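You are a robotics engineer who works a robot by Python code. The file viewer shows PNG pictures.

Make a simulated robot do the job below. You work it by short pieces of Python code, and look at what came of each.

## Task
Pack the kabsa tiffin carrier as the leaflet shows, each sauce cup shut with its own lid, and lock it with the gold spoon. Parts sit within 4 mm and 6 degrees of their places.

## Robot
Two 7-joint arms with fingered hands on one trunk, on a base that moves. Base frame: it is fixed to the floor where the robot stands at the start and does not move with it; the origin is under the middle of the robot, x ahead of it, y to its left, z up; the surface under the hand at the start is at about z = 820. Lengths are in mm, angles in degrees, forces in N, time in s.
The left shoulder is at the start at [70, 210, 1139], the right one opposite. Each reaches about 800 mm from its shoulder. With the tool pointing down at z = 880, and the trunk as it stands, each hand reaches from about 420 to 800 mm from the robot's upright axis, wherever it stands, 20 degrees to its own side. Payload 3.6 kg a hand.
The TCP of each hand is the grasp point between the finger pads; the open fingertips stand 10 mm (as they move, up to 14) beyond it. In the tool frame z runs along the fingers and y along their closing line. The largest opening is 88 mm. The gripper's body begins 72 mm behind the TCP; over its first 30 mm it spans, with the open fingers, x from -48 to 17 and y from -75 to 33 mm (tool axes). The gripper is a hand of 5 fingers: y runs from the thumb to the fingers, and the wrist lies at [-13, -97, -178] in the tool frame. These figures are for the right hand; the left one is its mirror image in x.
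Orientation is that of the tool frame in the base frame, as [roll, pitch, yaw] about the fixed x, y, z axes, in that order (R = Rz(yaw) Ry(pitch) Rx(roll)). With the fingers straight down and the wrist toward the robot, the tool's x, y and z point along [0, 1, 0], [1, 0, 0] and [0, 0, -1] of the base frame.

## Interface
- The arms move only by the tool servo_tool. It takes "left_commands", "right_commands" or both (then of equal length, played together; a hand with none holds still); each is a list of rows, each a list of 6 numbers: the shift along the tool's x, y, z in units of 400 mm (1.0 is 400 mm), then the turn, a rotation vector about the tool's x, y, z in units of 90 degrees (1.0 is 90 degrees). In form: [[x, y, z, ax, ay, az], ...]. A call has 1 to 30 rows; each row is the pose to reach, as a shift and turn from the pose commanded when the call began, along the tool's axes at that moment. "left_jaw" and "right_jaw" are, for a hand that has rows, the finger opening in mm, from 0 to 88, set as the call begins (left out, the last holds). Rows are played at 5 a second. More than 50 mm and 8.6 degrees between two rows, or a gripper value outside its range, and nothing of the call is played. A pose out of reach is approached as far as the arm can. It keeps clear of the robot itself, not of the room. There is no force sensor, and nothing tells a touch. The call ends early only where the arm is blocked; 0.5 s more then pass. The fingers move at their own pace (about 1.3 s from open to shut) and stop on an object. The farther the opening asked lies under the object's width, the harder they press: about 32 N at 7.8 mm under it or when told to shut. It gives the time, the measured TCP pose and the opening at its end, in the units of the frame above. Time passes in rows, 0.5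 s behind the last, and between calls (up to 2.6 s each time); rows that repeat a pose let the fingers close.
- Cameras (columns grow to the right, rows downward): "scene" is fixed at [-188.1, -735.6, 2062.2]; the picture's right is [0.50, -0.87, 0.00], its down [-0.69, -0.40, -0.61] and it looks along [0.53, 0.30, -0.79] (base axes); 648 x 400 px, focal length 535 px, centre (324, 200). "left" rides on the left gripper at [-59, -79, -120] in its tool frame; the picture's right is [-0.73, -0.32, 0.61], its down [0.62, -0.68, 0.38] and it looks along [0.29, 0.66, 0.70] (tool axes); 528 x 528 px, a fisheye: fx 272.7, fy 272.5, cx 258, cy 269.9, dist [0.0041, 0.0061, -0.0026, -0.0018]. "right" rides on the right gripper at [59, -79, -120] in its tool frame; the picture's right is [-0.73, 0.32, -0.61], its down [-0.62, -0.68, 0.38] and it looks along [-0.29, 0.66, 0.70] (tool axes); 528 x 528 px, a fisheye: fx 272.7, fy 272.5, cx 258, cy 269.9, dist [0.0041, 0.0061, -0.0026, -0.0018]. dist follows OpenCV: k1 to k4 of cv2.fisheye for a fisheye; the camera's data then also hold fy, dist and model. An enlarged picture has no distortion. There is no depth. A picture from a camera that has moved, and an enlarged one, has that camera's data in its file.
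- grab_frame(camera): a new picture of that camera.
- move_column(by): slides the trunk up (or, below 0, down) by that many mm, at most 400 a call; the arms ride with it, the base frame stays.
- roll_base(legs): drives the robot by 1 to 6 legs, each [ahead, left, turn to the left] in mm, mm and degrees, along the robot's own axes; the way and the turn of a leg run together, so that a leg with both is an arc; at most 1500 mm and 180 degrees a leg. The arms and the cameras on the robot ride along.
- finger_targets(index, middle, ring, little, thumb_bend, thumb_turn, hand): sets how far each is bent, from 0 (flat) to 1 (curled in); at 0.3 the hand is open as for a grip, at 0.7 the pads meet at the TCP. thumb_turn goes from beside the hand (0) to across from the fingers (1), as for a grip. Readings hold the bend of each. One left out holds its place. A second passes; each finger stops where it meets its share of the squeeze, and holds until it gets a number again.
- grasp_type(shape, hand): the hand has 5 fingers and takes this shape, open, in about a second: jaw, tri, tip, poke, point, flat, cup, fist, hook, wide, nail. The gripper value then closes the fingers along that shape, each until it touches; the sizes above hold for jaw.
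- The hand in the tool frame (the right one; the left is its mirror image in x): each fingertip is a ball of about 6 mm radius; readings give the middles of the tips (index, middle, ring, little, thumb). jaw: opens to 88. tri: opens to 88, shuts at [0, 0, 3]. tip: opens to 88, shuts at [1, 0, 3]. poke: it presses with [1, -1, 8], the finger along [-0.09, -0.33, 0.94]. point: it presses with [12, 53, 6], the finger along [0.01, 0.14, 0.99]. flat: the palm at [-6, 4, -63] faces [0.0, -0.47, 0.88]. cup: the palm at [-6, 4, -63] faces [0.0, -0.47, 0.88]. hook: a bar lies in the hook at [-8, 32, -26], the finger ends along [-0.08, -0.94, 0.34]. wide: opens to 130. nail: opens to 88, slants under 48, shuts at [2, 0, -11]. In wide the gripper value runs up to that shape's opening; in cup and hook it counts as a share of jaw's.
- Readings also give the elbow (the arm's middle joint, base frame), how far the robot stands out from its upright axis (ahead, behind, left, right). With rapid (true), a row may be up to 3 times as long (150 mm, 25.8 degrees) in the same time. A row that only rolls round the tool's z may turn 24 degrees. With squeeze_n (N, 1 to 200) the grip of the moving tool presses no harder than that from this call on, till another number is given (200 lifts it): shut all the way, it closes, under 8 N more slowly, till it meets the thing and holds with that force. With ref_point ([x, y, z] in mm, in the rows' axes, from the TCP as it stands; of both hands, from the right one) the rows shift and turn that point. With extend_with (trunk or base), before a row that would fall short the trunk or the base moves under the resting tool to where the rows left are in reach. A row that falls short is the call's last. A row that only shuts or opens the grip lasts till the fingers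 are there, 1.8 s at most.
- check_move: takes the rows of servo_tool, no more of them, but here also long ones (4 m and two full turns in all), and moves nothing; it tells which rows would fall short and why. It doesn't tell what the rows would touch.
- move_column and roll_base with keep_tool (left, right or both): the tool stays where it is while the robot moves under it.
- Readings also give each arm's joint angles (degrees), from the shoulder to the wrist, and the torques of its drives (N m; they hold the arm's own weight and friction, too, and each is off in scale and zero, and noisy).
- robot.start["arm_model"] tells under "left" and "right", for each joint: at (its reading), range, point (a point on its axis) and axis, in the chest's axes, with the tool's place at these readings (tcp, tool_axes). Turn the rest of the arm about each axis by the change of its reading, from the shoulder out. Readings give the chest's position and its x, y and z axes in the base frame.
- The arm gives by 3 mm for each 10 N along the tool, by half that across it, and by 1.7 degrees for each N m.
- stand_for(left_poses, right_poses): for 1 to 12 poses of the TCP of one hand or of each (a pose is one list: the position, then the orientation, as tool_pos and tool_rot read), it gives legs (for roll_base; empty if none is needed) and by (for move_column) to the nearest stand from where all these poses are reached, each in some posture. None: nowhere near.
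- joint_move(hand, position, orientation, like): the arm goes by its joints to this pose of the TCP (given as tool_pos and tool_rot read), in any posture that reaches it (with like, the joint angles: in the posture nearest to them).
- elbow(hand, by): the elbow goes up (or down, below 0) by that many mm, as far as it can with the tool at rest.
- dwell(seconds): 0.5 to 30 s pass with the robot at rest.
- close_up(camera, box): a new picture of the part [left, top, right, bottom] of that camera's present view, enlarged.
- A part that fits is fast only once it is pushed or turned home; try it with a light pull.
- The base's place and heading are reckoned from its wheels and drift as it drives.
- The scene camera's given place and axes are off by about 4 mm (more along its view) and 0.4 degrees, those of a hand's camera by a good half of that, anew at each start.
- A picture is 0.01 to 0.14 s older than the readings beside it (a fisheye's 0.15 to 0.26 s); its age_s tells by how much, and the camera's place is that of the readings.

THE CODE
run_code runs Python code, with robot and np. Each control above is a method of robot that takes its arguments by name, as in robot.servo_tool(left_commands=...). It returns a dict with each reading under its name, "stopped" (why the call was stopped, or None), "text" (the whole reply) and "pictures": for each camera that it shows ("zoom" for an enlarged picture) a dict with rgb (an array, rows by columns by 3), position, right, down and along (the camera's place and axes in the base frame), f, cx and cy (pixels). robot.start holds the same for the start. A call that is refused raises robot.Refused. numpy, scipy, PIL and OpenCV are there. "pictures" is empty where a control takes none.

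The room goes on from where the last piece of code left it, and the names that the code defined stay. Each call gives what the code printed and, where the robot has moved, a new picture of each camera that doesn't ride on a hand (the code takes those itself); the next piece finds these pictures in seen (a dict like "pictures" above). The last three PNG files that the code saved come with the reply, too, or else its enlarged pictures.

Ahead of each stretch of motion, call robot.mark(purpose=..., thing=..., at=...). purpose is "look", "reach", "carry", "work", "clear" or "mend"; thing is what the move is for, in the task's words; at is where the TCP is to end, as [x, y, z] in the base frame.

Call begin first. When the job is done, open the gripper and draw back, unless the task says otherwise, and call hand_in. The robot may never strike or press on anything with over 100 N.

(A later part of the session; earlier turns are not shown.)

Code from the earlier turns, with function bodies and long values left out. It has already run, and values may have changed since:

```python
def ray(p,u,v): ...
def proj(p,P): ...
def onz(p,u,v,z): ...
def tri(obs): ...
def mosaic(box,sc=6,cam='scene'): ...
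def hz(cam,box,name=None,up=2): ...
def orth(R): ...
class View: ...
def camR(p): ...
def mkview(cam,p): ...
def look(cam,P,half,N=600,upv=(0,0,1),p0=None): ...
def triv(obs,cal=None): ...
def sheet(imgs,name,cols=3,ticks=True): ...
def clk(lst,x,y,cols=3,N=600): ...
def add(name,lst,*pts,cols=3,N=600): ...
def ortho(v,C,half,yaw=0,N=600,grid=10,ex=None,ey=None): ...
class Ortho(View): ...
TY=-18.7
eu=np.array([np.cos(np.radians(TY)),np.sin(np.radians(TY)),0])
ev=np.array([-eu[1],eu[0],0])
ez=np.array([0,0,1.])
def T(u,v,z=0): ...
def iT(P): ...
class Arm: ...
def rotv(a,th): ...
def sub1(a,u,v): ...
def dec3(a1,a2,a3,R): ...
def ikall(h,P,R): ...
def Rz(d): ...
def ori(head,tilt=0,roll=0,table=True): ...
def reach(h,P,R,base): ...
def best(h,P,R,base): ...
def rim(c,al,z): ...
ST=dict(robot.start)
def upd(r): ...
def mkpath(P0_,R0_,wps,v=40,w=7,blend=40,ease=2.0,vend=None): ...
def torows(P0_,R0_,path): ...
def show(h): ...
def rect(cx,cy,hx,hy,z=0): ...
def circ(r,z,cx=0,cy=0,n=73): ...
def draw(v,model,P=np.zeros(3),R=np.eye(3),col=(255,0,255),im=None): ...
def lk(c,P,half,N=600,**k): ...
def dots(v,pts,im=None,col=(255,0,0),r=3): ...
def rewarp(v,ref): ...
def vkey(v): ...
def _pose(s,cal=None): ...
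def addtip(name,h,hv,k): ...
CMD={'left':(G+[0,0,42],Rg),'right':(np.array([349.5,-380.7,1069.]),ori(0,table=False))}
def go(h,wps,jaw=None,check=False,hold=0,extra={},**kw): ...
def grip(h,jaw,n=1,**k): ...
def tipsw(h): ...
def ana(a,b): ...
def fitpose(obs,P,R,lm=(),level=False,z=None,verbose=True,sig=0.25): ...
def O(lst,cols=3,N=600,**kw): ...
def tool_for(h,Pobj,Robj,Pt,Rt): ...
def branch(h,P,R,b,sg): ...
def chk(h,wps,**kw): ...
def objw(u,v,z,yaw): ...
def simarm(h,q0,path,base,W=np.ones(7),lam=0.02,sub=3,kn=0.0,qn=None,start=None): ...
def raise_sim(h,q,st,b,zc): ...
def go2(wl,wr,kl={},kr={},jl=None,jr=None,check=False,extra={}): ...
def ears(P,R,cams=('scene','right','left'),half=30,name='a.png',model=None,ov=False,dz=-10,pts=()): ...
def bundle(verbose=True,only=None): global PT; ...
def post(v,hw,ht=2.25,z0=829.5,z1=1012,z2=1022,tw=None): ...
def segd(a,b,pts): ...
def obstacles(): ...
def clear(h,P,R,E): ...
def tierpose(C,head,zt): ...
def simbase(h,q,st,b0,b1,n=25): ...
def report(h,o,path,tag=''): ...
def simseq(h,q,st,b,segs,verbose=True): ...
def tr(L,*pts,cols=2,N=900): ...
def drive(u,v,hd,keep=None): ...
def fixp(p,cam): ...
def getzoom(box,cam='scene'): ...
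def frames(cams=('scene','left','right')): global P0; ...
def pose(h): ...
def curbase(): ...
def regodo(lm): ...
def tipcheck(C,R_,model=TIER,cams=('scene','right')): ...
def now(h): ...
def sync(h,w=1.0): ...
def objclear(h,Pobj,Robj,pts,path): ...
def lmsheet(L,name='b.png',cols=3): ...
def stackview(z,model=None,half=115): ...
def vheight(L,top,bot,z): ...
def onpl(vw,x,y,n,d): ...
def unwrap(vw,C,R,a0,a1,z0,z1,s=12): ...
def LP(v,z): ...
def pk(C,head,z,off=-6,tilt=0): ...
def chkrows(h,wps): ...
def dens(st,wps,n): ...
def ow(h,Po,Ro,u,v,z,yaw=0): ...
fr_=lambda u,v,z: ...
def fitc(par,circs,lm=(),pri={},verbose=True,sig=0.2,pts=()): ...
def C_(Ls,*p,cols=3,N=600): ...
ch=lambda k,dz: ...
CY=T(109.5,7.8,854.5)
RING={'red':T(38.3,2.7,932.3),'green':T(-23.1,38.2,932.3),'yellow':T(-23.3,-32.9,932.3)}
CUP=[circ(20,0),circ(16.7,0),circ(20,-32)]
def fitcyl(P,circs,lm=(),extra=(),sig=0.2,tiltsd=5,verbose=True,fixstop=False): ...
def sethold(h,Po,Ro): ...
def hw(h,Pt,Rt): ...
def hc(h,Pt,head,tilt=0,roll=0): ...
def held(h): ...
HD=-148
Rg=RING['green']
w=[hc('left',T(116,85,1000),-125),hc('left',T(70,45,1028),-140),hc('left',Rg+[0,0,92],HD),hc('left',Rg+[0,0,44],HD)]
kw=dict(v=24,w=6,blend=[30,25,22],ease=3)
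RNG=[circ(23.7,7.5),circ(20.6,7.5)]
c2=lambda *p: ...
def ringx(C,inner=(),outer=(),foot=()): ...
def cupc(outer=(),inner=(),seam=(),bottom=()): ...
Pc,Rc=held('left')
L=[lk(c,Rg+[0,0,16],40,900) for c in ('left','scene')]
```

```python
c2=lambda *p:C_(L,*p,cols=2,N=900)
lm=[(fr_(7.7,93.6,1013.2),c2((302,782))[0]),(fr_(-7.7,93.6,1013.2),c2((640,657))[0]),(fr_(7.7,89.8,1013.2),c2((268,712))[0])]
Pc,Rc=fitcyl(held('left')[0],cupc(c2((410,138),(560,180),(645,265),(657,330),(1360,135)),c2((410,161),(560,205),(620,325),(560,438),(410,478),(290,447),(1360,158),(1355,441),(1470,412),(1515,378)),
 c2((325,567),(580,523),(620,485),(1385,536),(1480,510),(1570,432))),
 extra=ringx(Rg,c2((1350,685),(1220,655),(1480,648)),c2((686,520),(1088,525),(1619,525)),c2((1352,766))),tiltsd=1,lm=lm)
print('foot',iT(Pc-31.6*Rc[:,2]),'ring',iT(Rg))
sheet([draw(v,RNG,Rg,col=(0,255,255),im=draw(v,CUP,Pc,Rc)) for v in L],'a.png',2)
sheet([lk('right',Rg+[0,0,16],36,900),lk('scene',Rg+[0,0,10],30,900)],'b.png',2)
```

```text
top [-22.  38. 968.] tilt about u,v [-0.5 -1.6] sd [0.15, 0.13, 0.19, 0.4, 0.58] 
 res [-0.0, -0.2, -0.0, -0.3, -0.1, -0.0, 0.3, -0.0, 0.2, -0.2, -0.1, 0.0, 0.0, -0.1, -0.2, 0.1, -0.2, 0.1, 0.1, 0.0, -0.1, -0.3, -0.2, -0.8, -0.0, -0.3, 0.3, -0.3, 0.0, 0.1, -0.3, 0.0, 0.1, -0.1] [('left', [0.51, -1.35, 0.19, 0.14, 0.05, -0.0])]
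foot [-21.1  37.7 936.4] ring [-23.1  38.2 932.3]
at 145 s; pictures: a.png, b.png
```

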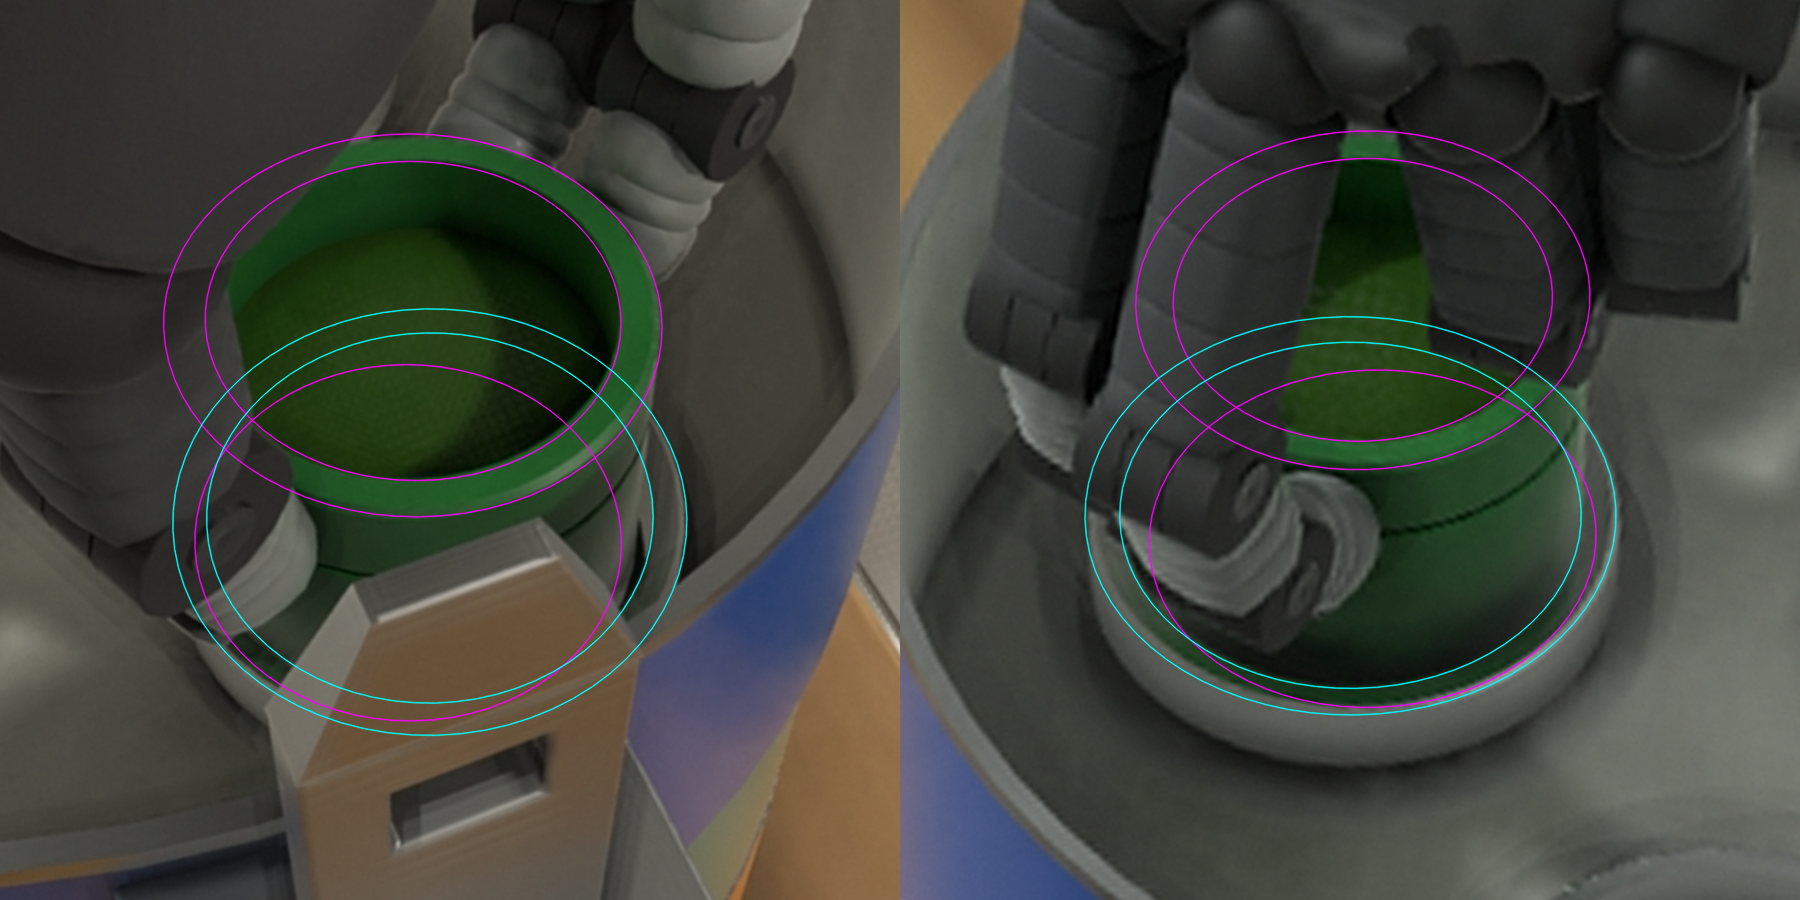

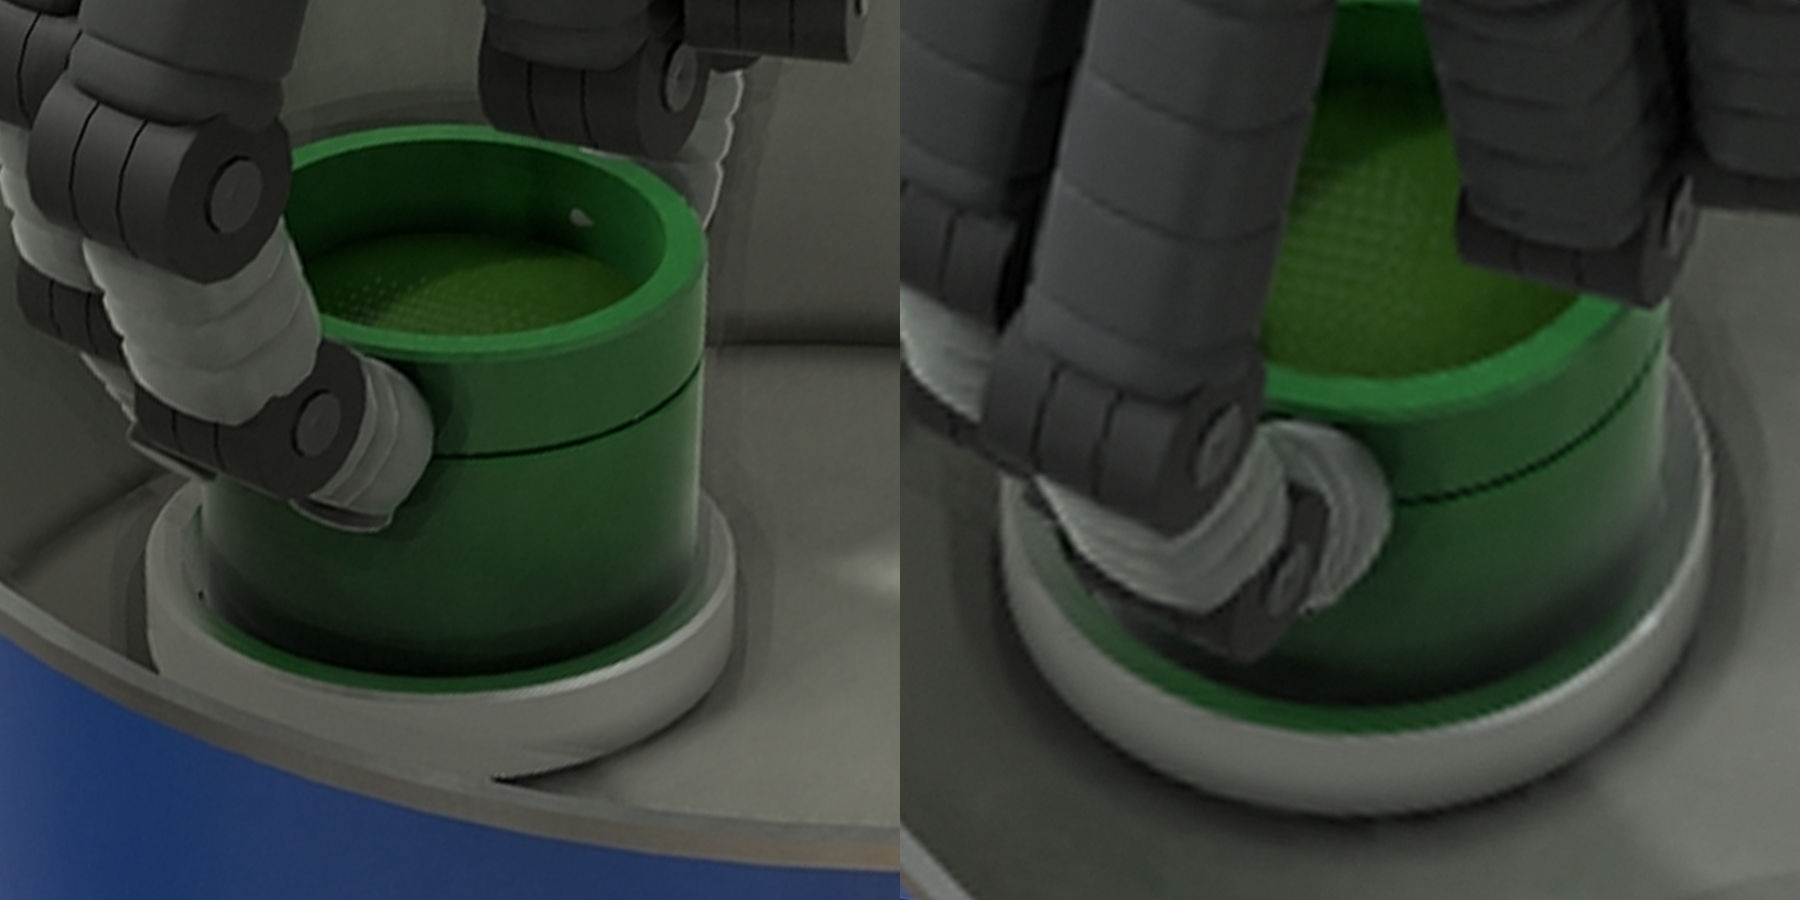

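```python
P,R=CMD['left']
r=go('left',[(P-0.9*eu+0.2*ev-4.2*ez,R)],v=2.5,ease=1)
now('left')
robot.mark(purpose='clear',thing='green sauce cup',at=(P+[0,0,60]).tolist())
grip('left',47,n=1)
frames()
L=[lk(c,Rg+[0,0,16],36,900) for c in ('right','scene')]
sheet([draw(v,CUP,Rg+[0,0,31.6]) for v in L],'a.png',2)
```

```text
left T [-22.1  38.1 960. ] rot [-179.4, -0.9, -76.3] gap 31.7 q [38.1, 59.0, -73.2, 103.9, 96.3, -59.2, -85.2] t 146.2 stopped None
  meas-cmd [ 1.4 -0.5  2.2] [-0.03, -0.37, 0.1]
now [-22.8  38.4 960.7] now-cmd [ 0.6 -0.2  2.9] [-0.0, -0.24, 0.19]
left T [-20.8  38.6 958.3] rot [-179.4, -0.9, -76.3] gap 47.3 q [38.1, 58.9, -73.2, 103.8, 96.2, -59.1, -85.3] t 147.9 stopped None
[[-6.8, 29.6, 3.5], [7.2, 29.1, 3.5], [20.8, -6.3, -47.6], [30.1, -7.0, -51.4], [0.3, -30.6, 2.5]]
at 148 s; pictures: scene, a.png
```

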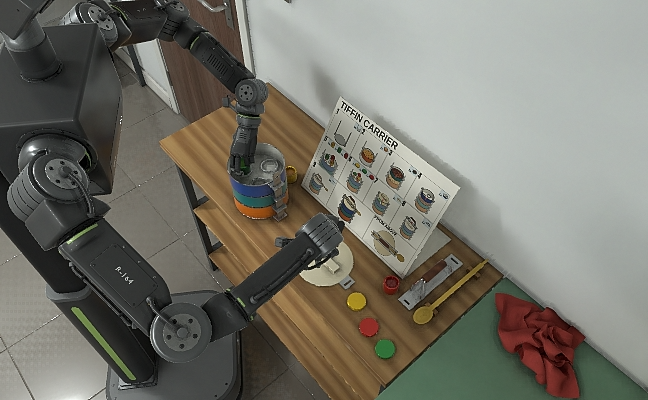

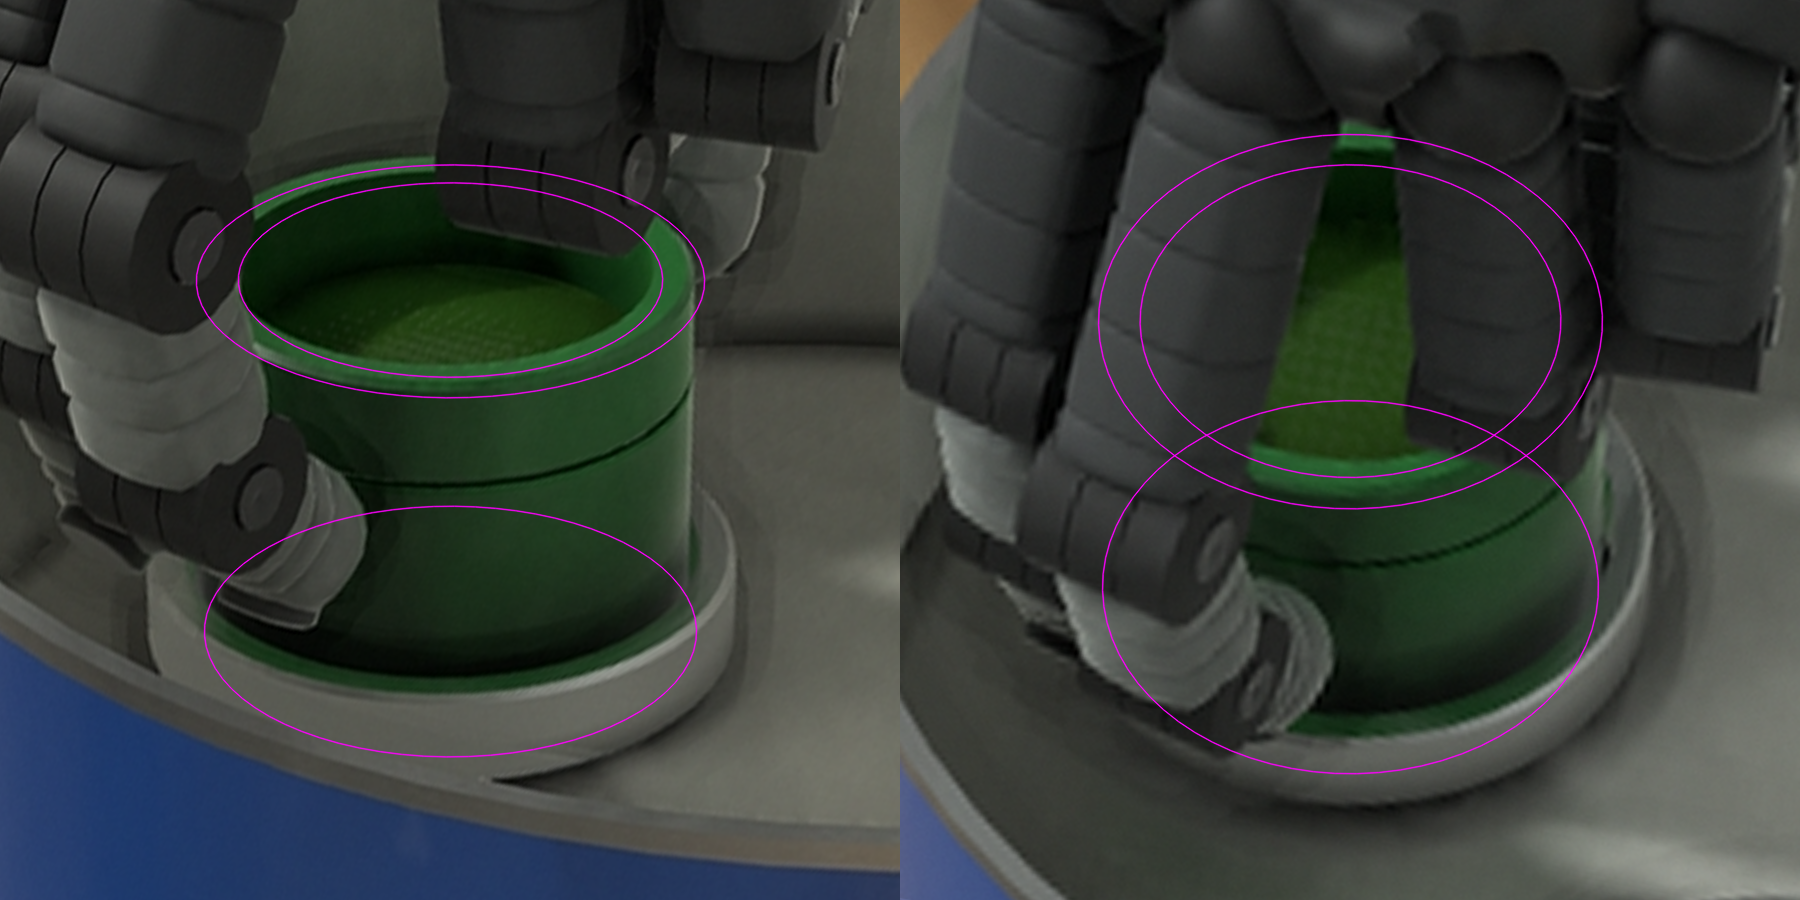

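```python
def handpts(h,g):
    yt=g/2+6; S=[]
    def cap(a,b,ra,rb,n=5,tag=''):
        for t in np.linspace(0,1,n): S.append((*(np.array(a)*(1-t)+np.array(b)*t),ra*(1-t)+rb*t,tag))
    for x,dy,tag in ((-8,0,'idx'),(7.5,2,'mid')):
        D=(x,0.75*yt+17+dy,-12); Pp=(x*1.1,38+0.2*yt+dy,-34); M=(x*1.15,25+dy,-69)
        cap((x*.9,yt,3),D,6,7.5,3,tag); cap(D,Pp,7.5,8.5,4,tag); cap(Pp,M,8.5,10,5,tag)
    cap((25,27,-70),(26,28,-30),10,9,5,'ring'); cap((26,28,-30),(23,2,-28),9,8,4,'ring')
    cap((40,15,-70),(40,21,-39),10,9,4,'lit'); cap((40,21,-39),(33,-2,-38),9,8,4,'lit')
    for x in (-6,10,24,36): cap((x,18,-76),(x*.7+4,-42,-112),14,16,7,'palm')
    cap((0,-yt,3),(0,-0.8*yt-14,-14),6,9,3,'thumb'); cap((0,-0.8*yt-14,-14),(0,-30-.35*yt,-45),9,13,4,'thumb'); cap((0,-30-.35*yt,-45),(2,-42,-85),13,20,5,'thumb')
    for a in np.arange(0,360,30):
        c,s=np.cos(np.radians(a)),np.sin(np.radians(a))
        for t in (0,20,45): S.append((13+22*c,-55-.6*t+22*s*.8,-122-.8*t-22*s*.6,12,'flange'))
    S.append((13,-97,-178,45,'wrist')); cap((-61,-84,-126),(-65,-92,-136),14,14,2,'cam'); cap((-55,-85,-128),(-20,-70,-135),7,7,4,'cam')
    X=np.array([s[:4] for s in S],float); 
    if h=='right': X[:,0]*=-1
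    return X,[s[4] for s in S]
def boxd(X,lo,hi): return np.linalg.norm(np.maximum(np.maximum(np.array(lo)-X,X-np.array(hi)),0),axis=1)
def envd(X,top=977,hollow=True):
    r=np.hypot(X[:,0]+2.5,X[:,1]-2.3); dz=np.maximum(X[:,2]-top,0); dr=np.maximum(np.abs(r-76.3)-2.3,0) if hollow else np.maximum(r-78.5,0)
    out={'tier':np.hypot(dr,dz)}
    out['ears']=np.minimum(boxd(X,(-19.5,78,822),(15,105,top-4)),boxd(X,(-19.5,-101,822),(15,-74,top-4)))
    out['npost']=boxd(X,(-9.4,91.6,822),(6,95.4,1022)); out['wpost']=boxd(X,(-12.4,-91.8,822),(9,-88,1022))
    n=np.array([0.8647,-0.5024]); t=np.array([0.5024,0.8647]); Y=X[:,[0,2]]-[111,823]
    out['leaf']=boxd(np.c_[Y@n,X[:,1],Y@t],(0,-457,0),(4,-37,306)); out['wall']=335-X[:,0]
    return out
def hclear(h,P,R,g,top=977,hollow=True,extra=None,n=3):
    X,tags=handpts(h,g); W=iT(X[:,:3]@R.T+P); E=envd(W,top,hollow); 
    if extra: E.update(extra(W))
    res=[]
    for k,d in E.items():
        d=d-X[:,3]; i=d.argmin(); res.append((round(float(d[i]),1),k,tags[i]))
    return sorted(res)[:n]
def pathclear(h,path,g,**k):
    best_={}
    for i,(P,R) in enumerate(path):
        for d,a,b_ in hclear(h,P,R,g,n=9,**k):
            if a not in best_ or d<best_[a][0]: best_[a]=(d,b_,i)
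    return sorted(best_.items(),key=lambda x:x[1][0])[:4]
for roll in (0,-6,-12,6):
  for hd in (-115,-105,-95,-85,-75):
    R=ori(hd,0,roll); pa=[(CY+[0,0,z],R) for z in np.arange(-4,150,8)]
    print(roll,hd,np.round(Rz(-TY)@R[:,2],2),pathclear('left',pa,54,hollow=False)[:3],round(best('left',*pa[0],curbase())[0]))
```

```text
0 -115 [ 0.  0. -1.] [('tier', (3.7, 'idx', 0)), ('leaf', (5.2, 'lit', 0)), ('ears', (60.9, 'cam', 0))] 42
0 -105 [ 0.  0. -1.] [('leaf', (6.4, 'lit', 0)), ('tier', (9.5, 'idx', 0)), ('ears', (43.4, 'cam', 0))] 50
0 -95 [ 0.  0. -1.] [('leaf', (8.6, 'mid', 0)), ('tier', (12.6, 'palm', 0)), ('ears', (26.1, 'cam', 0))] 56
0 -85 [ 0.  0. -1.] [('tier', (2.2, 'cam', 0)), ('leaf', (4.0, 'mid', 0)), ('ears', (11.6, 'cam', 0))] 61
0 -75 [ 0.  0. -1.] [('tier', (-14.0, 'cam', 0)), ('leaf', (-0.7, 'mid', 0)), ('ears', (1.1, 'cam', 0))] 65
-6 -115 [-0.1  0.  -1. ] [('leaf', (0.3, 'lit', 0)), ('tier', (7.1, 'idx', 0)), ('ears', (73.4, 'cam', 0))] 35
-6 -105 [-0.1  0.  -1. ] [('leaf', (4.2, 'lit', 0)), ('tier', (14.3, 'idx', 0)), ('ears', (57.0, 'cam', 0))] 43
-6 -95 [-0.1  0.  -1. ] [('leaf', (6.5, 'ring', 0)), ('tier', (20.6, 'palm', 0)), ('ears', (41.3, 'cam', 0))] 50
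-6 -85 [-0.1 -0.  -1. ] [('leaf', (2.6, 'mid', 0)), ('tier', (10.6, 'cam', 0)), ('ears', (26.9, 'cam', 0))] 57
-6 -75 [-0.1 -0.  -1. ] [('tier', (-4.4, 'cam', 0)), ('leaf', (-1.5, 'mid', 0)), ('ears', (14.4, 'cam', 0))] 61
-12 -115 [-0.2  0.1 -1. ] [('leaf', (-3.1, 'lit', 0)), ('tier', (8.4, 'idx', 0)), ('ears', (76.8, 'idx', 0))] 26
-12 -105 [-0.2  0.1 -1. ] [('leaf', (2.8, 'ring', 0)), ('tier', (14.6, 'idx', 0)), ('ears', (71.0, 'cam', 0))] 35
-12 -95 [-0.2  0.  -1. ] [('leaf', (5.3, 'ring', 0)), ('tier', (20.4, 'idx', 0)), ('ears', (55.8, 'cam', 0))] 43
-12 -85 [-0.2 -0.  -1. ] [('leaf', (1.2, 'mid', 0)), ('tier', (20.7, 'cam', 0)), ('ears', (41.5, 'cam', 0))] 51
-12 -75 [-0.2 -0.1 -1. ] [('leaf', (-1.9, 'mid', 0)), ('tier', (6.9, 'cam', 0)), ('ears', (28.6, 'cam', 0))] 53
6 -115 [ 0.1 -0.  -1. ] [('tier', (-1.3, 'idx', 0)), ('leaf', (10.6, 'lit', 0)), ('ears', (49.9, 'cam', 0))] 49
6 -105 [ 0.1 -0.  -1. ] [('tier', (1.8, 'palm', 0)), ('leaf', (10.2, 'lit', 0)), ('ears', (30.2, 'cam', 0))] 55
6 -95 [ 0.1 -0.  -1. ] [('tier', (4.7, 'palm', 0)), ('leaf', (9.3, 'mid', 0)), ('ears', (10.7, 'cam', 0))] 59
6 -85 [ 0.1  0.  -1. ] [('ears', (-4.1, 'cam', 0)), ('tier', (-4.1, 'cam', 0)), ('npost', (2.9, 'cam', 0))] 65
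6 -75 [ 0.1  0.  -1. ] [('tier', (-14.0, 'cam', 0)), ('ears', (-7.8, 'cam', 0)), ('leaf', (0.2, 'mid', 0))] 64
at 148 s; pictures: none, as the robot has not moved
```

```python
sync('left',0.7); P,R=CMD['left']
Rk=ori(-98); Pk=CY-[0,0,4]
w=[(P+[2,-1,52],R),(T(55,15,1022),ori(-120)),(Pk+[2,2,150],Rk),(Pk+[0,0,24],Rk)]
kw=dict(v=24,w=7,blend=[22,30,35],ease=2.5)
print(pathclear('left',mkpath(P,R,w,**dict(kw,v=5)),50)); print(chk('left',w,**kw))
```

```text
now [-21.6  37.8 959. ] now-cmd [ 1.9 -0.8  1.3] [0.05, -0.34, 0.18]
[('tier', (3.4, 'idx', 0)), ('ears', (10.0, 'thumb', 0)), ('leaf', (14.8, 'lit', 65)), ('npost', (16.0, 'thumb', 0))]
every row is in reach
at 148 s; pictures: scene
```

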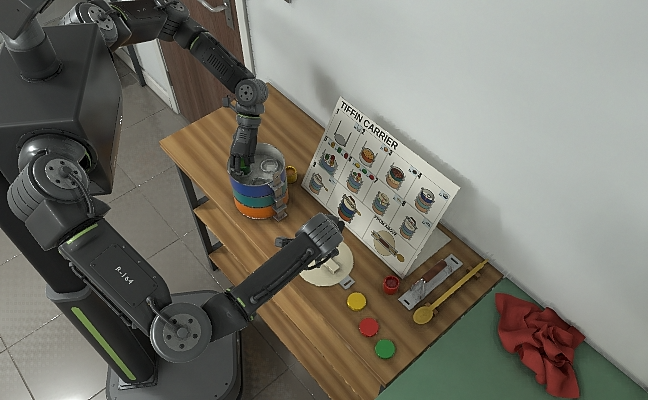

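```python
robot.mark(purpose='reach',thing='yellow sauce cup',at=Pk.tolist())
r=go('left',w,**kw,hold=1)
frames(); now('left'); tw=tipsw('left')
vs=[lk('left',CY+[0,0,10],60,900),lk('scene',CY+[0,0,60],110,900)]
sheet([dots(v,tw,draw(v,CUP,CY)) for v in vs],'a.png',2)
L=[lk(c,Rg+[0,0,16],36,900) for c in ('right','scene')]
sheet([draw(v,CUP,Rg+[0,0,31.6]) for v in L],'b.png',2)
```

```text
left T [107.8   6.2 871.7] rot [180.0, 0.3, -26.4] gap 47.7 q [32.4, 46.9, -65.5, 71.7, 99.6, -36.7, -67.8] t 152.0 stopped None
  meas-cmd [-1.7 -1.6 -2.8] [0.04, 0.3, -0.01]
now [107.6   6.5 873.3] now-cmd [-1.9 -1.3 -1.2] [-0.08, 0.16, 0.02]
at 152 s; pictures: scene, a.png, b.png
```

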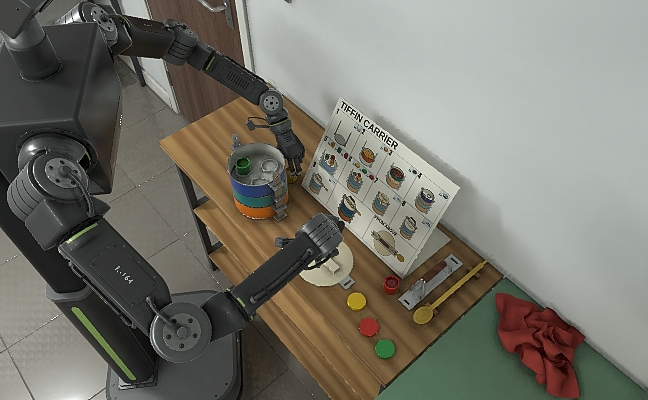

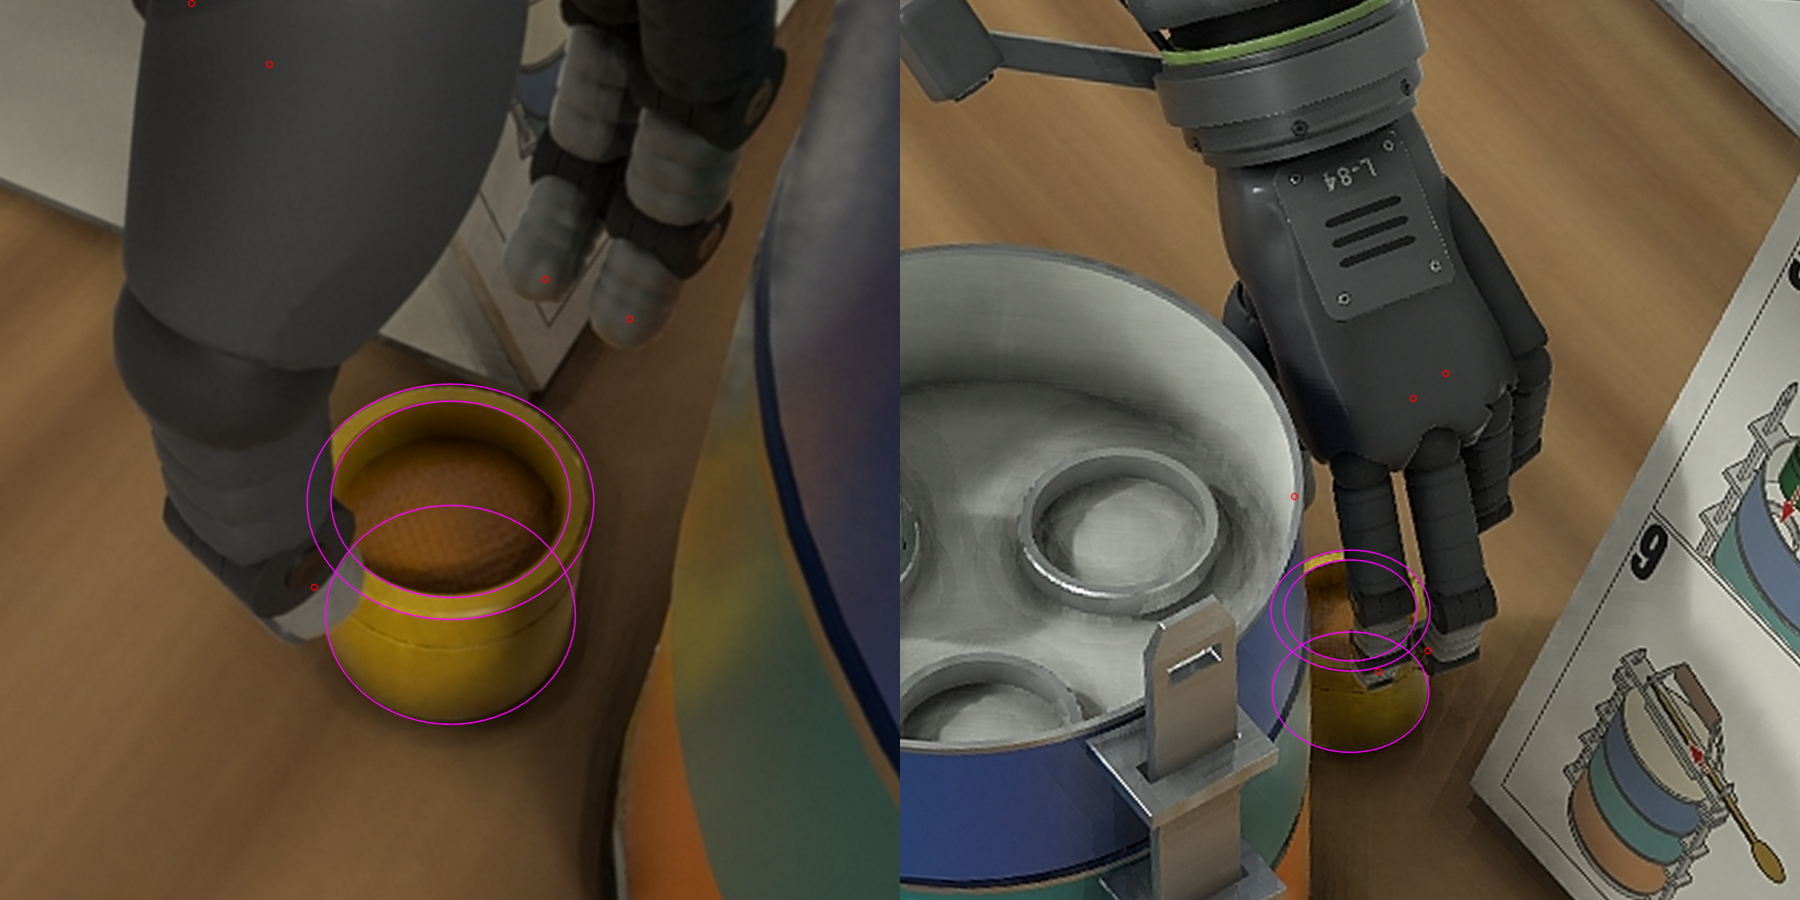

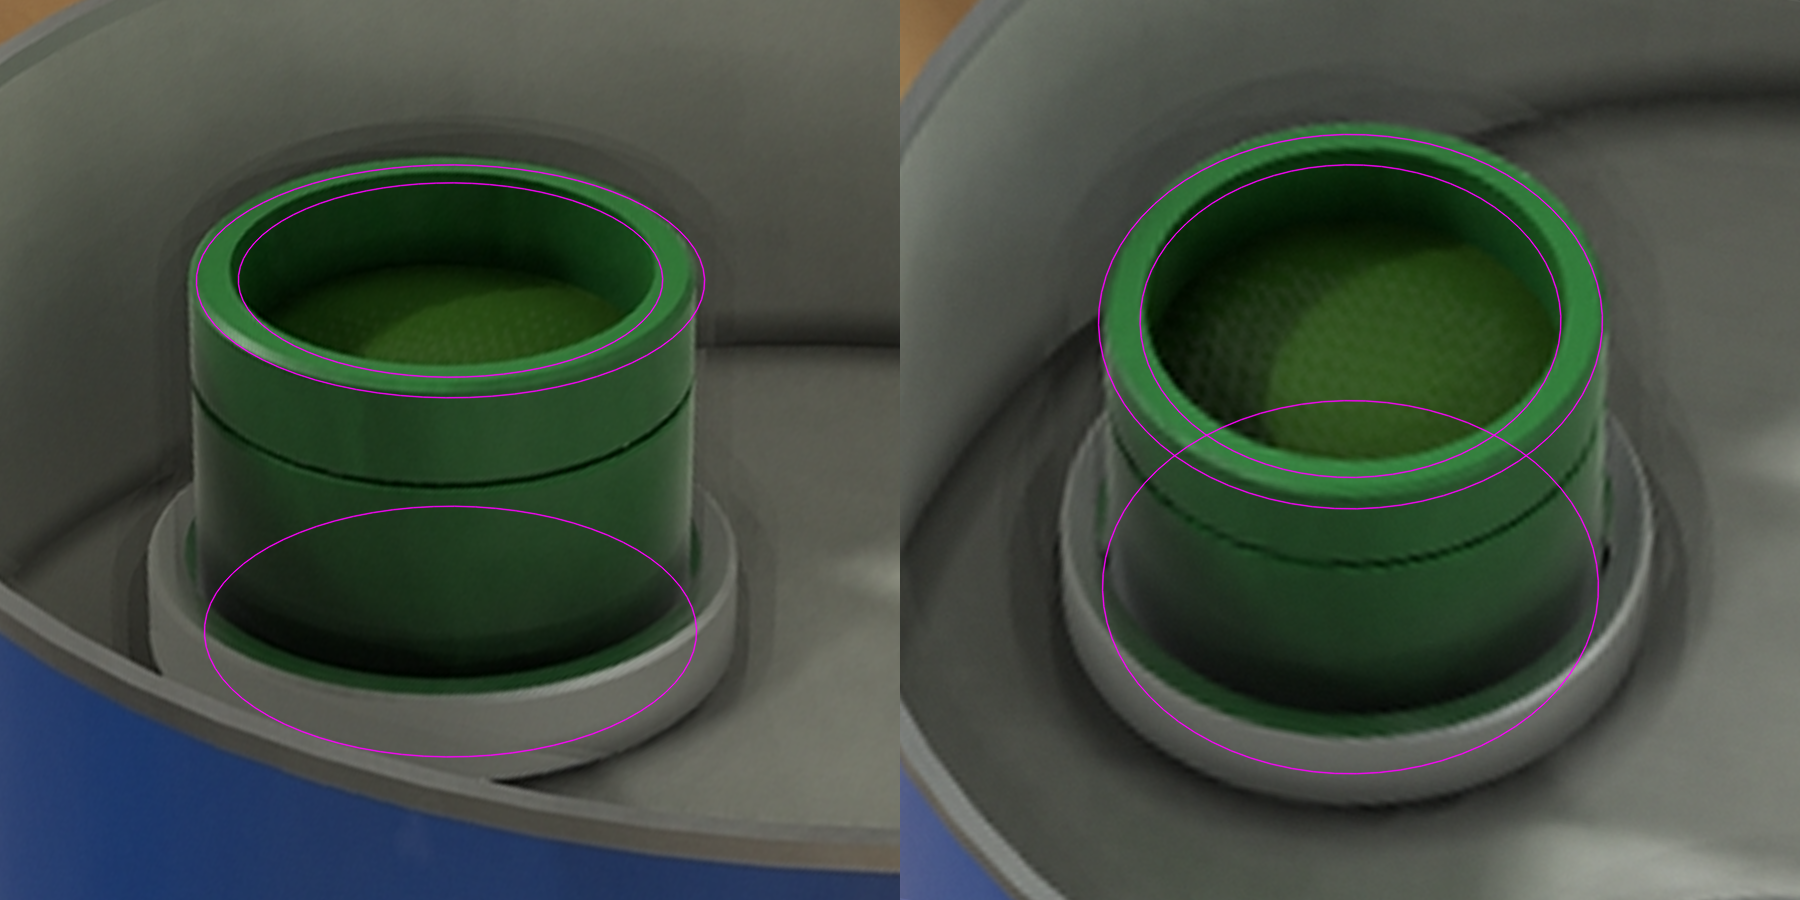

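```python
sync('left',0.8)
Pk=CY-[0,0,4.5]+Rk@[0,1.0,0]
r=go('left',[(Pk+[0,0,16],Rk),(Pk,Rk)],jaw=54,v=7,ease=1.5,blend=3)
Pn_,_=now('left')
assert np.linalg.norm(Pn_-Pk)<3.5
grip('left',0,n=1,squeeze_n=12)
robot.mark(purpose='carry',thing='yellow sauce cup',at=(RING['yellow']+[0,0,28]).tolist())
P,R=CMD['left']
r=go('left',[(P+[0,0,30],R)],v=10,ease=1.5)
print(ST['left_fingertips'])
frames(); now('left'); tw=tipsw('left')
vs=[lk('left',CY+[0,0,20],40,900),lk('scene',CY+[0,0,30],60,900)]
sheet(vs,'a.png',2)
```

```text
now [107.6   6.5 873.3] now-cmd [-1.9 -1.3 -1.2] [-0.08, 0.16, 0.02]
left T [109.2   8.3 848.5] rot [180.0, 0.2, -26.4] gap 53.9 q [32.1, 43.8, -66.2, 65.4, 103.6, -36.0, -74.0] t 153.3 stopped None
  meas-cmd [-0.1  1.5 -1.5] [0.03, 0.2, -0.01]
now [108.6   7.6 849.5] now-cmd [-0.7  0.8 -0.5] [-0.09, 0.29, 0.01]
left T [109.1   8.3 848.7] rot [180.0, 0.2, -26.4] gap 32.3 q [32.1, 43.8, -66.2, 65.5, 103.5, -36.0, -74.0] t 154.8 stopped None
[[-6.7, 21.1, 3.2], [6.3, 22.5, 2.9], [21.3, -5.7, -48.3], [29.9, -6.8, -54.5], [0.0, -24.0, 2.1]]
left T [109.2   6.7 881.5] rot [180.0, 0.2, -26.4] gap 31.0 q [34.0, 48.1, -67.3, 73.2, 100.0, -36.4, -66.4] t 156.3 stopped None
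  meas-cmd [-0.1 -0.1  1.5] [0.03, 0.2, -0.01]
[[-7.5, 19.8, 2.6], [6.9, 21.0, 3.2], [21.1, -4.6, -55.0], [31.8, -5.1, -59.1], [0.8, -24.3, 3.0]]
now [109.3   5.9 880.7] now-cmd [-0.1 -1.   0.7] [-0.11, 0.15, 0.05]
at 156 s; pictures: scene, a.png
```

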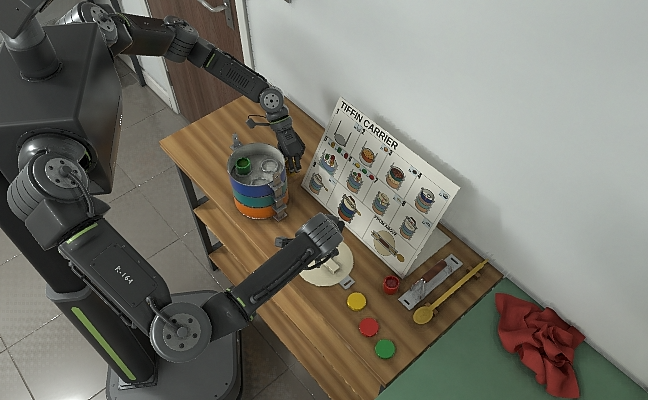

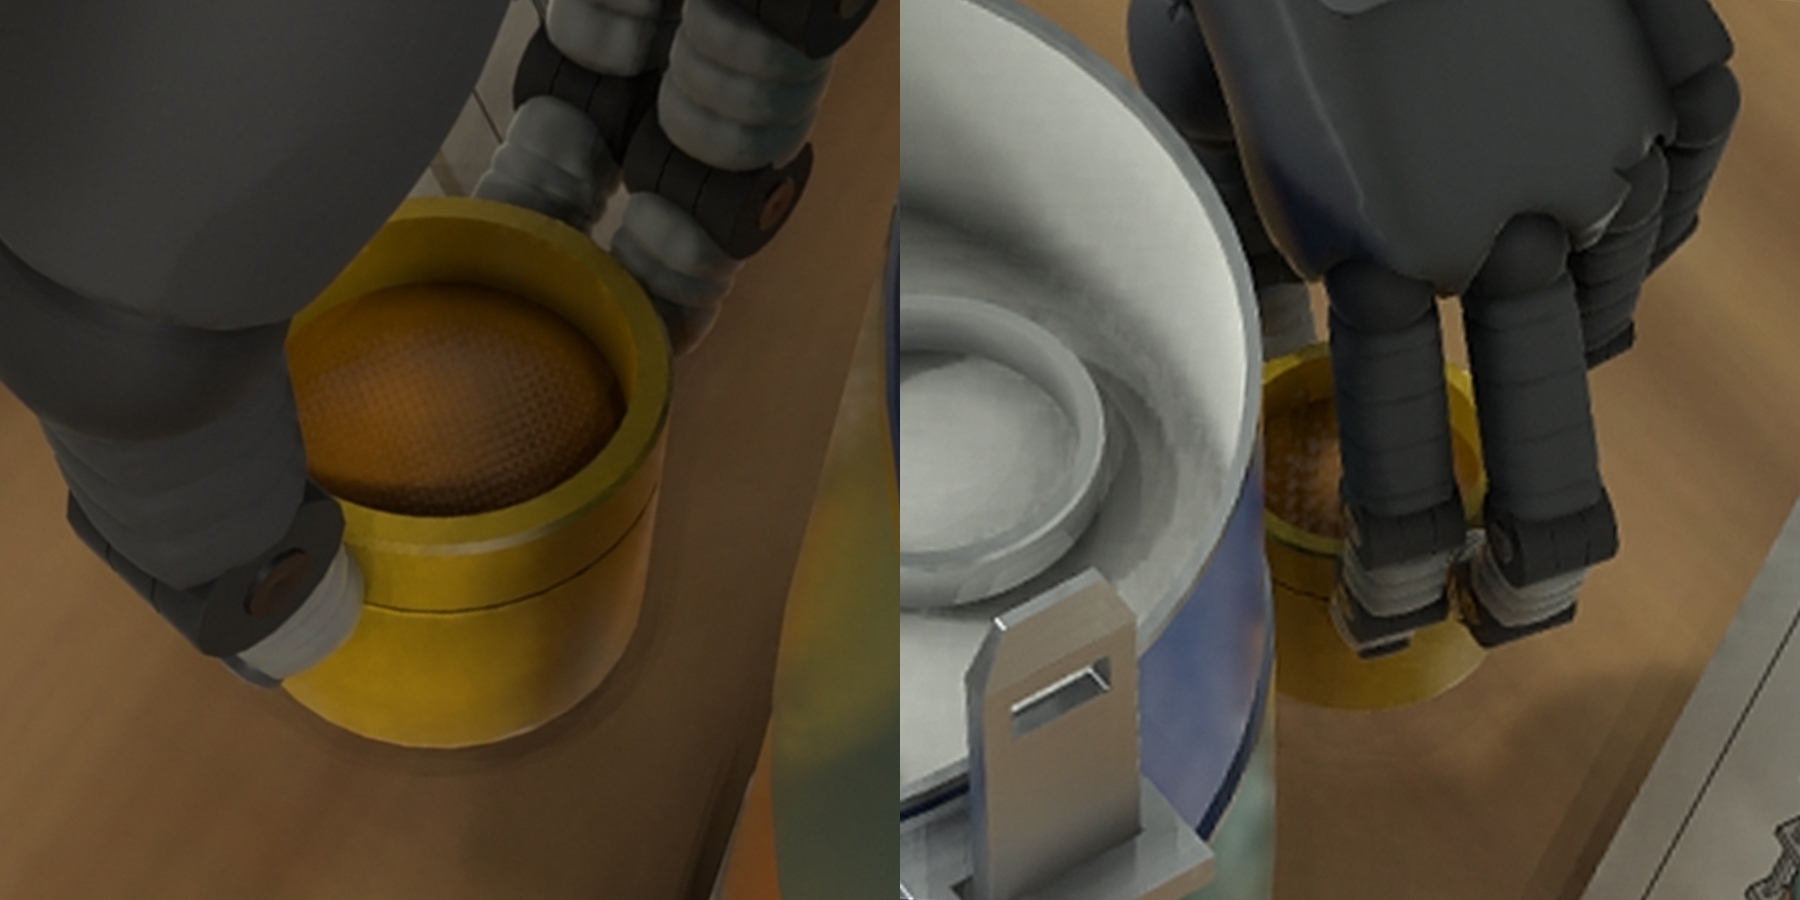

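```python
L=vs; c2=lambda *p:C_(L,*p,cols=2,N=900)
Pc,Rc=fitcyl(CY+[0,0,31],cupc(c2((450,197),(570,225),(650,295),(673,370)),c2((450,217),(570,255),(636,360),(580,470),(450,517),(340,497)),c2((365,603),(450,612),(570,578),(640,515)),c2((300,698),(360,732),(450,747),(550,722),(610,673))),fixstop=True)
sethold('left',Pc,Rc)
Ry=RING['yellow']
def cupsd(names,r=20,top=965.5):
    def f(W): return {n:np.hypot(np.maximum(np.hypot(*(W[:,:2]-iT(RING[n])[:2]).T)-r,0),np.maximum(W[:,2]-top,0)) for n in names}
    return f
for hd in (-60,-50,-40,-30,-20,-10):
    P_,R_=hc('left',Ry+[0,0,33],hd)
    w=[hc('left',T(110,8,1000),-98),hc('left',T(75,-5,1026),-85),hc('left',Ry+[0,0,90],hd),hc('left',Ry+[0,0,33],hd)]
    print(hd,hclear('left',P_,R_,46,extra=cupsd(['green'])),chk('left',w)[:200]); simseq('left',np.array(ST['left_joint angles']),CMD['left'],curbase(),[('c',w)]);
```

```text
top [111.3   6.4 884.8] tilt about u,v [0.2 0.9] sd [0.1, 0.28, 0.39, 0.34, 0.42] 
 res [-0.1, 0.0, -0.0, -0.1, 0.1, -0.0, 0.1, 0.0, 0.0, -0.1, 0.0, 0.0, -0.0, -0.0, -0.0, -0.0, 0.0, 0.1, -0.0] [('left', [0.0, -0.0, -0.0, -0.0, -0.0, 0.0])]
in tool [ 2.   0.1 -4.8] axis [ 0.  0. -1.]
-60 [(-7.5, 'tier', 'idx'), (-4.9, 'ears', 'idx'), (3.2, 'wpost', 'idx')] every row is in reach
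   c e0 m16(j4) dq17 c(23, ('palm', 'post')) [ 21.  52. -66. 122.  12. -55.  48.]
-50 [(-4.9, 'tier', 'idx'), (-2.5, 'ears', 'idx'), (5.9, 'wpost', 'idx')] every row is in reach
   c e0 m13(j6) dq16 c(26, ('palm', 'post')) [ 19.  49. -65. 122.   6. -62.  58.]
-40 [(-2.3, 'tier', 'idx'), (1.0, 'ears', 'idx'), (9.9, 'wpost', 'idx')] every row is in reach
   c e0 m5(j6) dq15 c(28, ('palm', 'post')) [ 17.  46. -64. 123.   1. -70.  66.]
-30 [(1.5, 'tier', 'idx'), (5.5, 'ears', 'idx'), (15.0, 'wpost', 'idx')] every row is in reach
   c e0 m0(j6) dq32 c(31, ('palm', 'post')) [  56.   45. -109.  122.    6.  -77.  104.]
-20 [(3.3, 'tier', 'thumb'), (10.9, 'ears', 'idx'), (21.5, 'wpost', 'idx')] every row is in reach
   c e0 m0(j6) dq43 c(33, ('palm', 'post')) [  81.   27. -139.  121.   19.  -78.  138.]
-10 [(-0.6, 'tier', 'thumb'), (16.9, 'ears', 'idx'), (28.3, 'wpost', 'idx')] every row is in reach
   c e0 m0(j6) dq46 c(35, ('palm', 'leaf')) [  86.   19. -144.  119.   29.  -79.  152.]
at 156 s; pictures: scene
```

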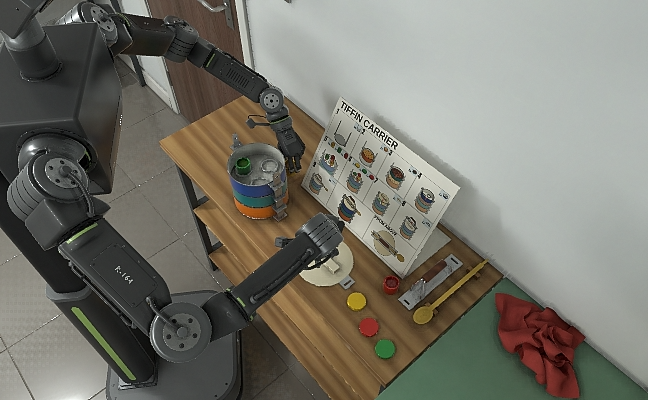

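```python
def mg(h,P,hds,b,tilt=0):
    out=-1
    for hd in hds:
        Q,m,E=reach(h,P,ori(hd,tilt),b)
        k=Q[:,5]<5 if len(m) else []
        if len(m) and k.any(): out=max(out,m[k].max())
    return out
KEY=[('Ly','left',[T(-23,-33,960),T(-23,-33,1020)],[-25]),
('rcup','right',[T(73,-452,850)],[30,60,90]),('rpl','right',[T(38,3,960),T(38,3,1020)],[100]),
('glid','right',[T(-55,-560,830)],[-30,0,30,60]),('ylid','right',[T(-21,-424,830)],[-30,0,30,60]),
('gpl','right',[T(-23,38,963),T(-23,38,1020)],[22]),('ypl','right',[T(-23,-33,963),T(-23,-33,1020)],[-15]),('ypl2','right',[T(-23,-33,963),T(-23,-33,1020)],[140]),
('cov','right',[T(-2,-278,835),T(-2,0,990),T(-2,0,1050)],[0]),
('hpk','right',[T(168,-508,865)],[90]),('hpl','right',[T(-2,0,1045),T(-2,0,1085)],[0]),
('spk','right',[T(60,-563,840)],[-90]),('spl','right',[T(-2,-140,1006),T(-2,-350,1006)],[0])]
def score(b): return [min(mg(h,P,hds,b) for P in Ps) for _,h,Ps,hds in KEY]
import itertools,time
t0=time.time(); RES=[]
for u0,v0,hd,zc in itertools.product((-560,-510,-460),(-350,-280,-210,-140,-70),(-20,0,20,40),(1280,1340,1395)):
    b_=(u0,v0,hd,zc); RES.append((b_,score(b_)))
print(time.time()-t0); print([k[0] for k in KEY])
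def val(s): return min(s[0],s[1],s[2],s[3],s[4],s[5],max(s[6],s[7]),s[8])
for b_,s in sorted(RES,key=lambda x:-val(x[1]))[:25]: print(b_,np.round(s).astype(int).tolist())
```

```text
15.080891370773315
['Ly', 'rcup', 'rpl', 'glid', 'ylid', 'gpl', 'ypl', 'ypl2', 'cov', 'hpk', 'hpl', 'spk', 'spl']
(-460, -70, 0, 1280) [18, 55, 34, 55, 50, 23, 13, 18, 19, -1, 20, 19, 16]
(-460, -70, 0, 1340) [22, 53, 33, 67, 62, 23, 11, 20, 17, -1, 18, 25, 15]
(-510, -210, 20, 1395) [42, 62, 27, 57, 61, 23, 11, 19, 16, -1, 16, 27, 14]
(-510, -210, 20, 1280) [39, 55, 36, 36, 46, 23, 12, 18, 16, -1, 17, 20, 11]
(-510, -210, 20, 1340) [41, 66, 34, 48, 58, 23, 11, 20, 16, -1, 16, 22, 13]
(-460, -70, 0, 1395) [25, 37, 29, 60, 64, 22, 10, 22, 16, -1, 17, -1, 16]
(-560, -70, 20, 1340) [24, 32, 33, 58, 63, 24, 11, 15, 16, -1, 17, -1, 19]
(-510, -70, 0, 1280) [28, 49, 27, 64, 60, 25, 15, 10, 20, -1, 22, 25, 19]
(-510, -140, 20, 1395) [38, 53, 40, 47, 67, 22, 9, 24, 15, -1, 15, 34, 14]
(-510, -70, 0, 1340) [29, 35, 24, 65, 64, 25, 15, 12, 20, -1, 20, -1, 20]
(-460, -210, 20, 1280) [29, 51, 39, 30, 37, 20, 11, 25, 15, -1, 16, 16, 1]
(-510, -140, 20, 1280) [36, 62, 37, 38, 47, 22, 10, 20, 15, -1, 15, 27, 12]
(-510, -140, 20, 1340) [36, 61, 38, 43, 54, 22, 9, 23, 15, -1, 14, 30, 13]
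(-460, -210, 20, 1395) [39, 67, 36, 45, 61, 19, 9, 28, 14, -1, 14, 20, 10]
(-560, -280, 40, 1340) [14, 65, 37, 33, 47, 23, 10, 20, 14, -1, 14, 32, 12]
(-560, -140, 20, 1340) [34, 52, 32, 57, 64, 25, 12, 14, 17, -1, 17, 29, 18]
(-460, -210, 20, 1340) [34, 54, 40, 42, 49, 19, 9, 27, 14, -1, 15, 18, 7]
(-510, -350, 40, 1340) [31, 58, 39, 30, 44, 21, 9, 22, 14, -1, 14, 20, 8]
(-510, -280, 40, 1395) [23, 61, 45, 33, 52, 20, 9, 28, 14, -1, 12, 28, 9]
(-560, -280, 40, 1280) [19, 53, 36, 28, 36, 21, 8, 17, 13, -1, 13, 30, 11]
(-560, -210, 20, 1280) [40, 60, 27, 54, 55, 25, 13, 8, 18, -1, 18, 24, 16]
(-510, -70, 20, 1280) [30, 51, 35, 34, 52, 20, 8, 20, 13, -1, 14, 36, 11]
(-510, -70, 20, 1340) [30, 50, 38, 41, 54, 19, 8, 23, 13, -1, 13, 40, 14]
(-510, -280, 40, 1340) [28, 53, 42, 29, 39, 19, 9, 27, 13, -1, 12, 26, 8]
(-510, -70, 20, 1395) [29, 34, 41, 49, 62, 20, 8, 25, 13, -1, 13, -1, 15]
at 156 s; pictures: none, as the robot has not moved
```

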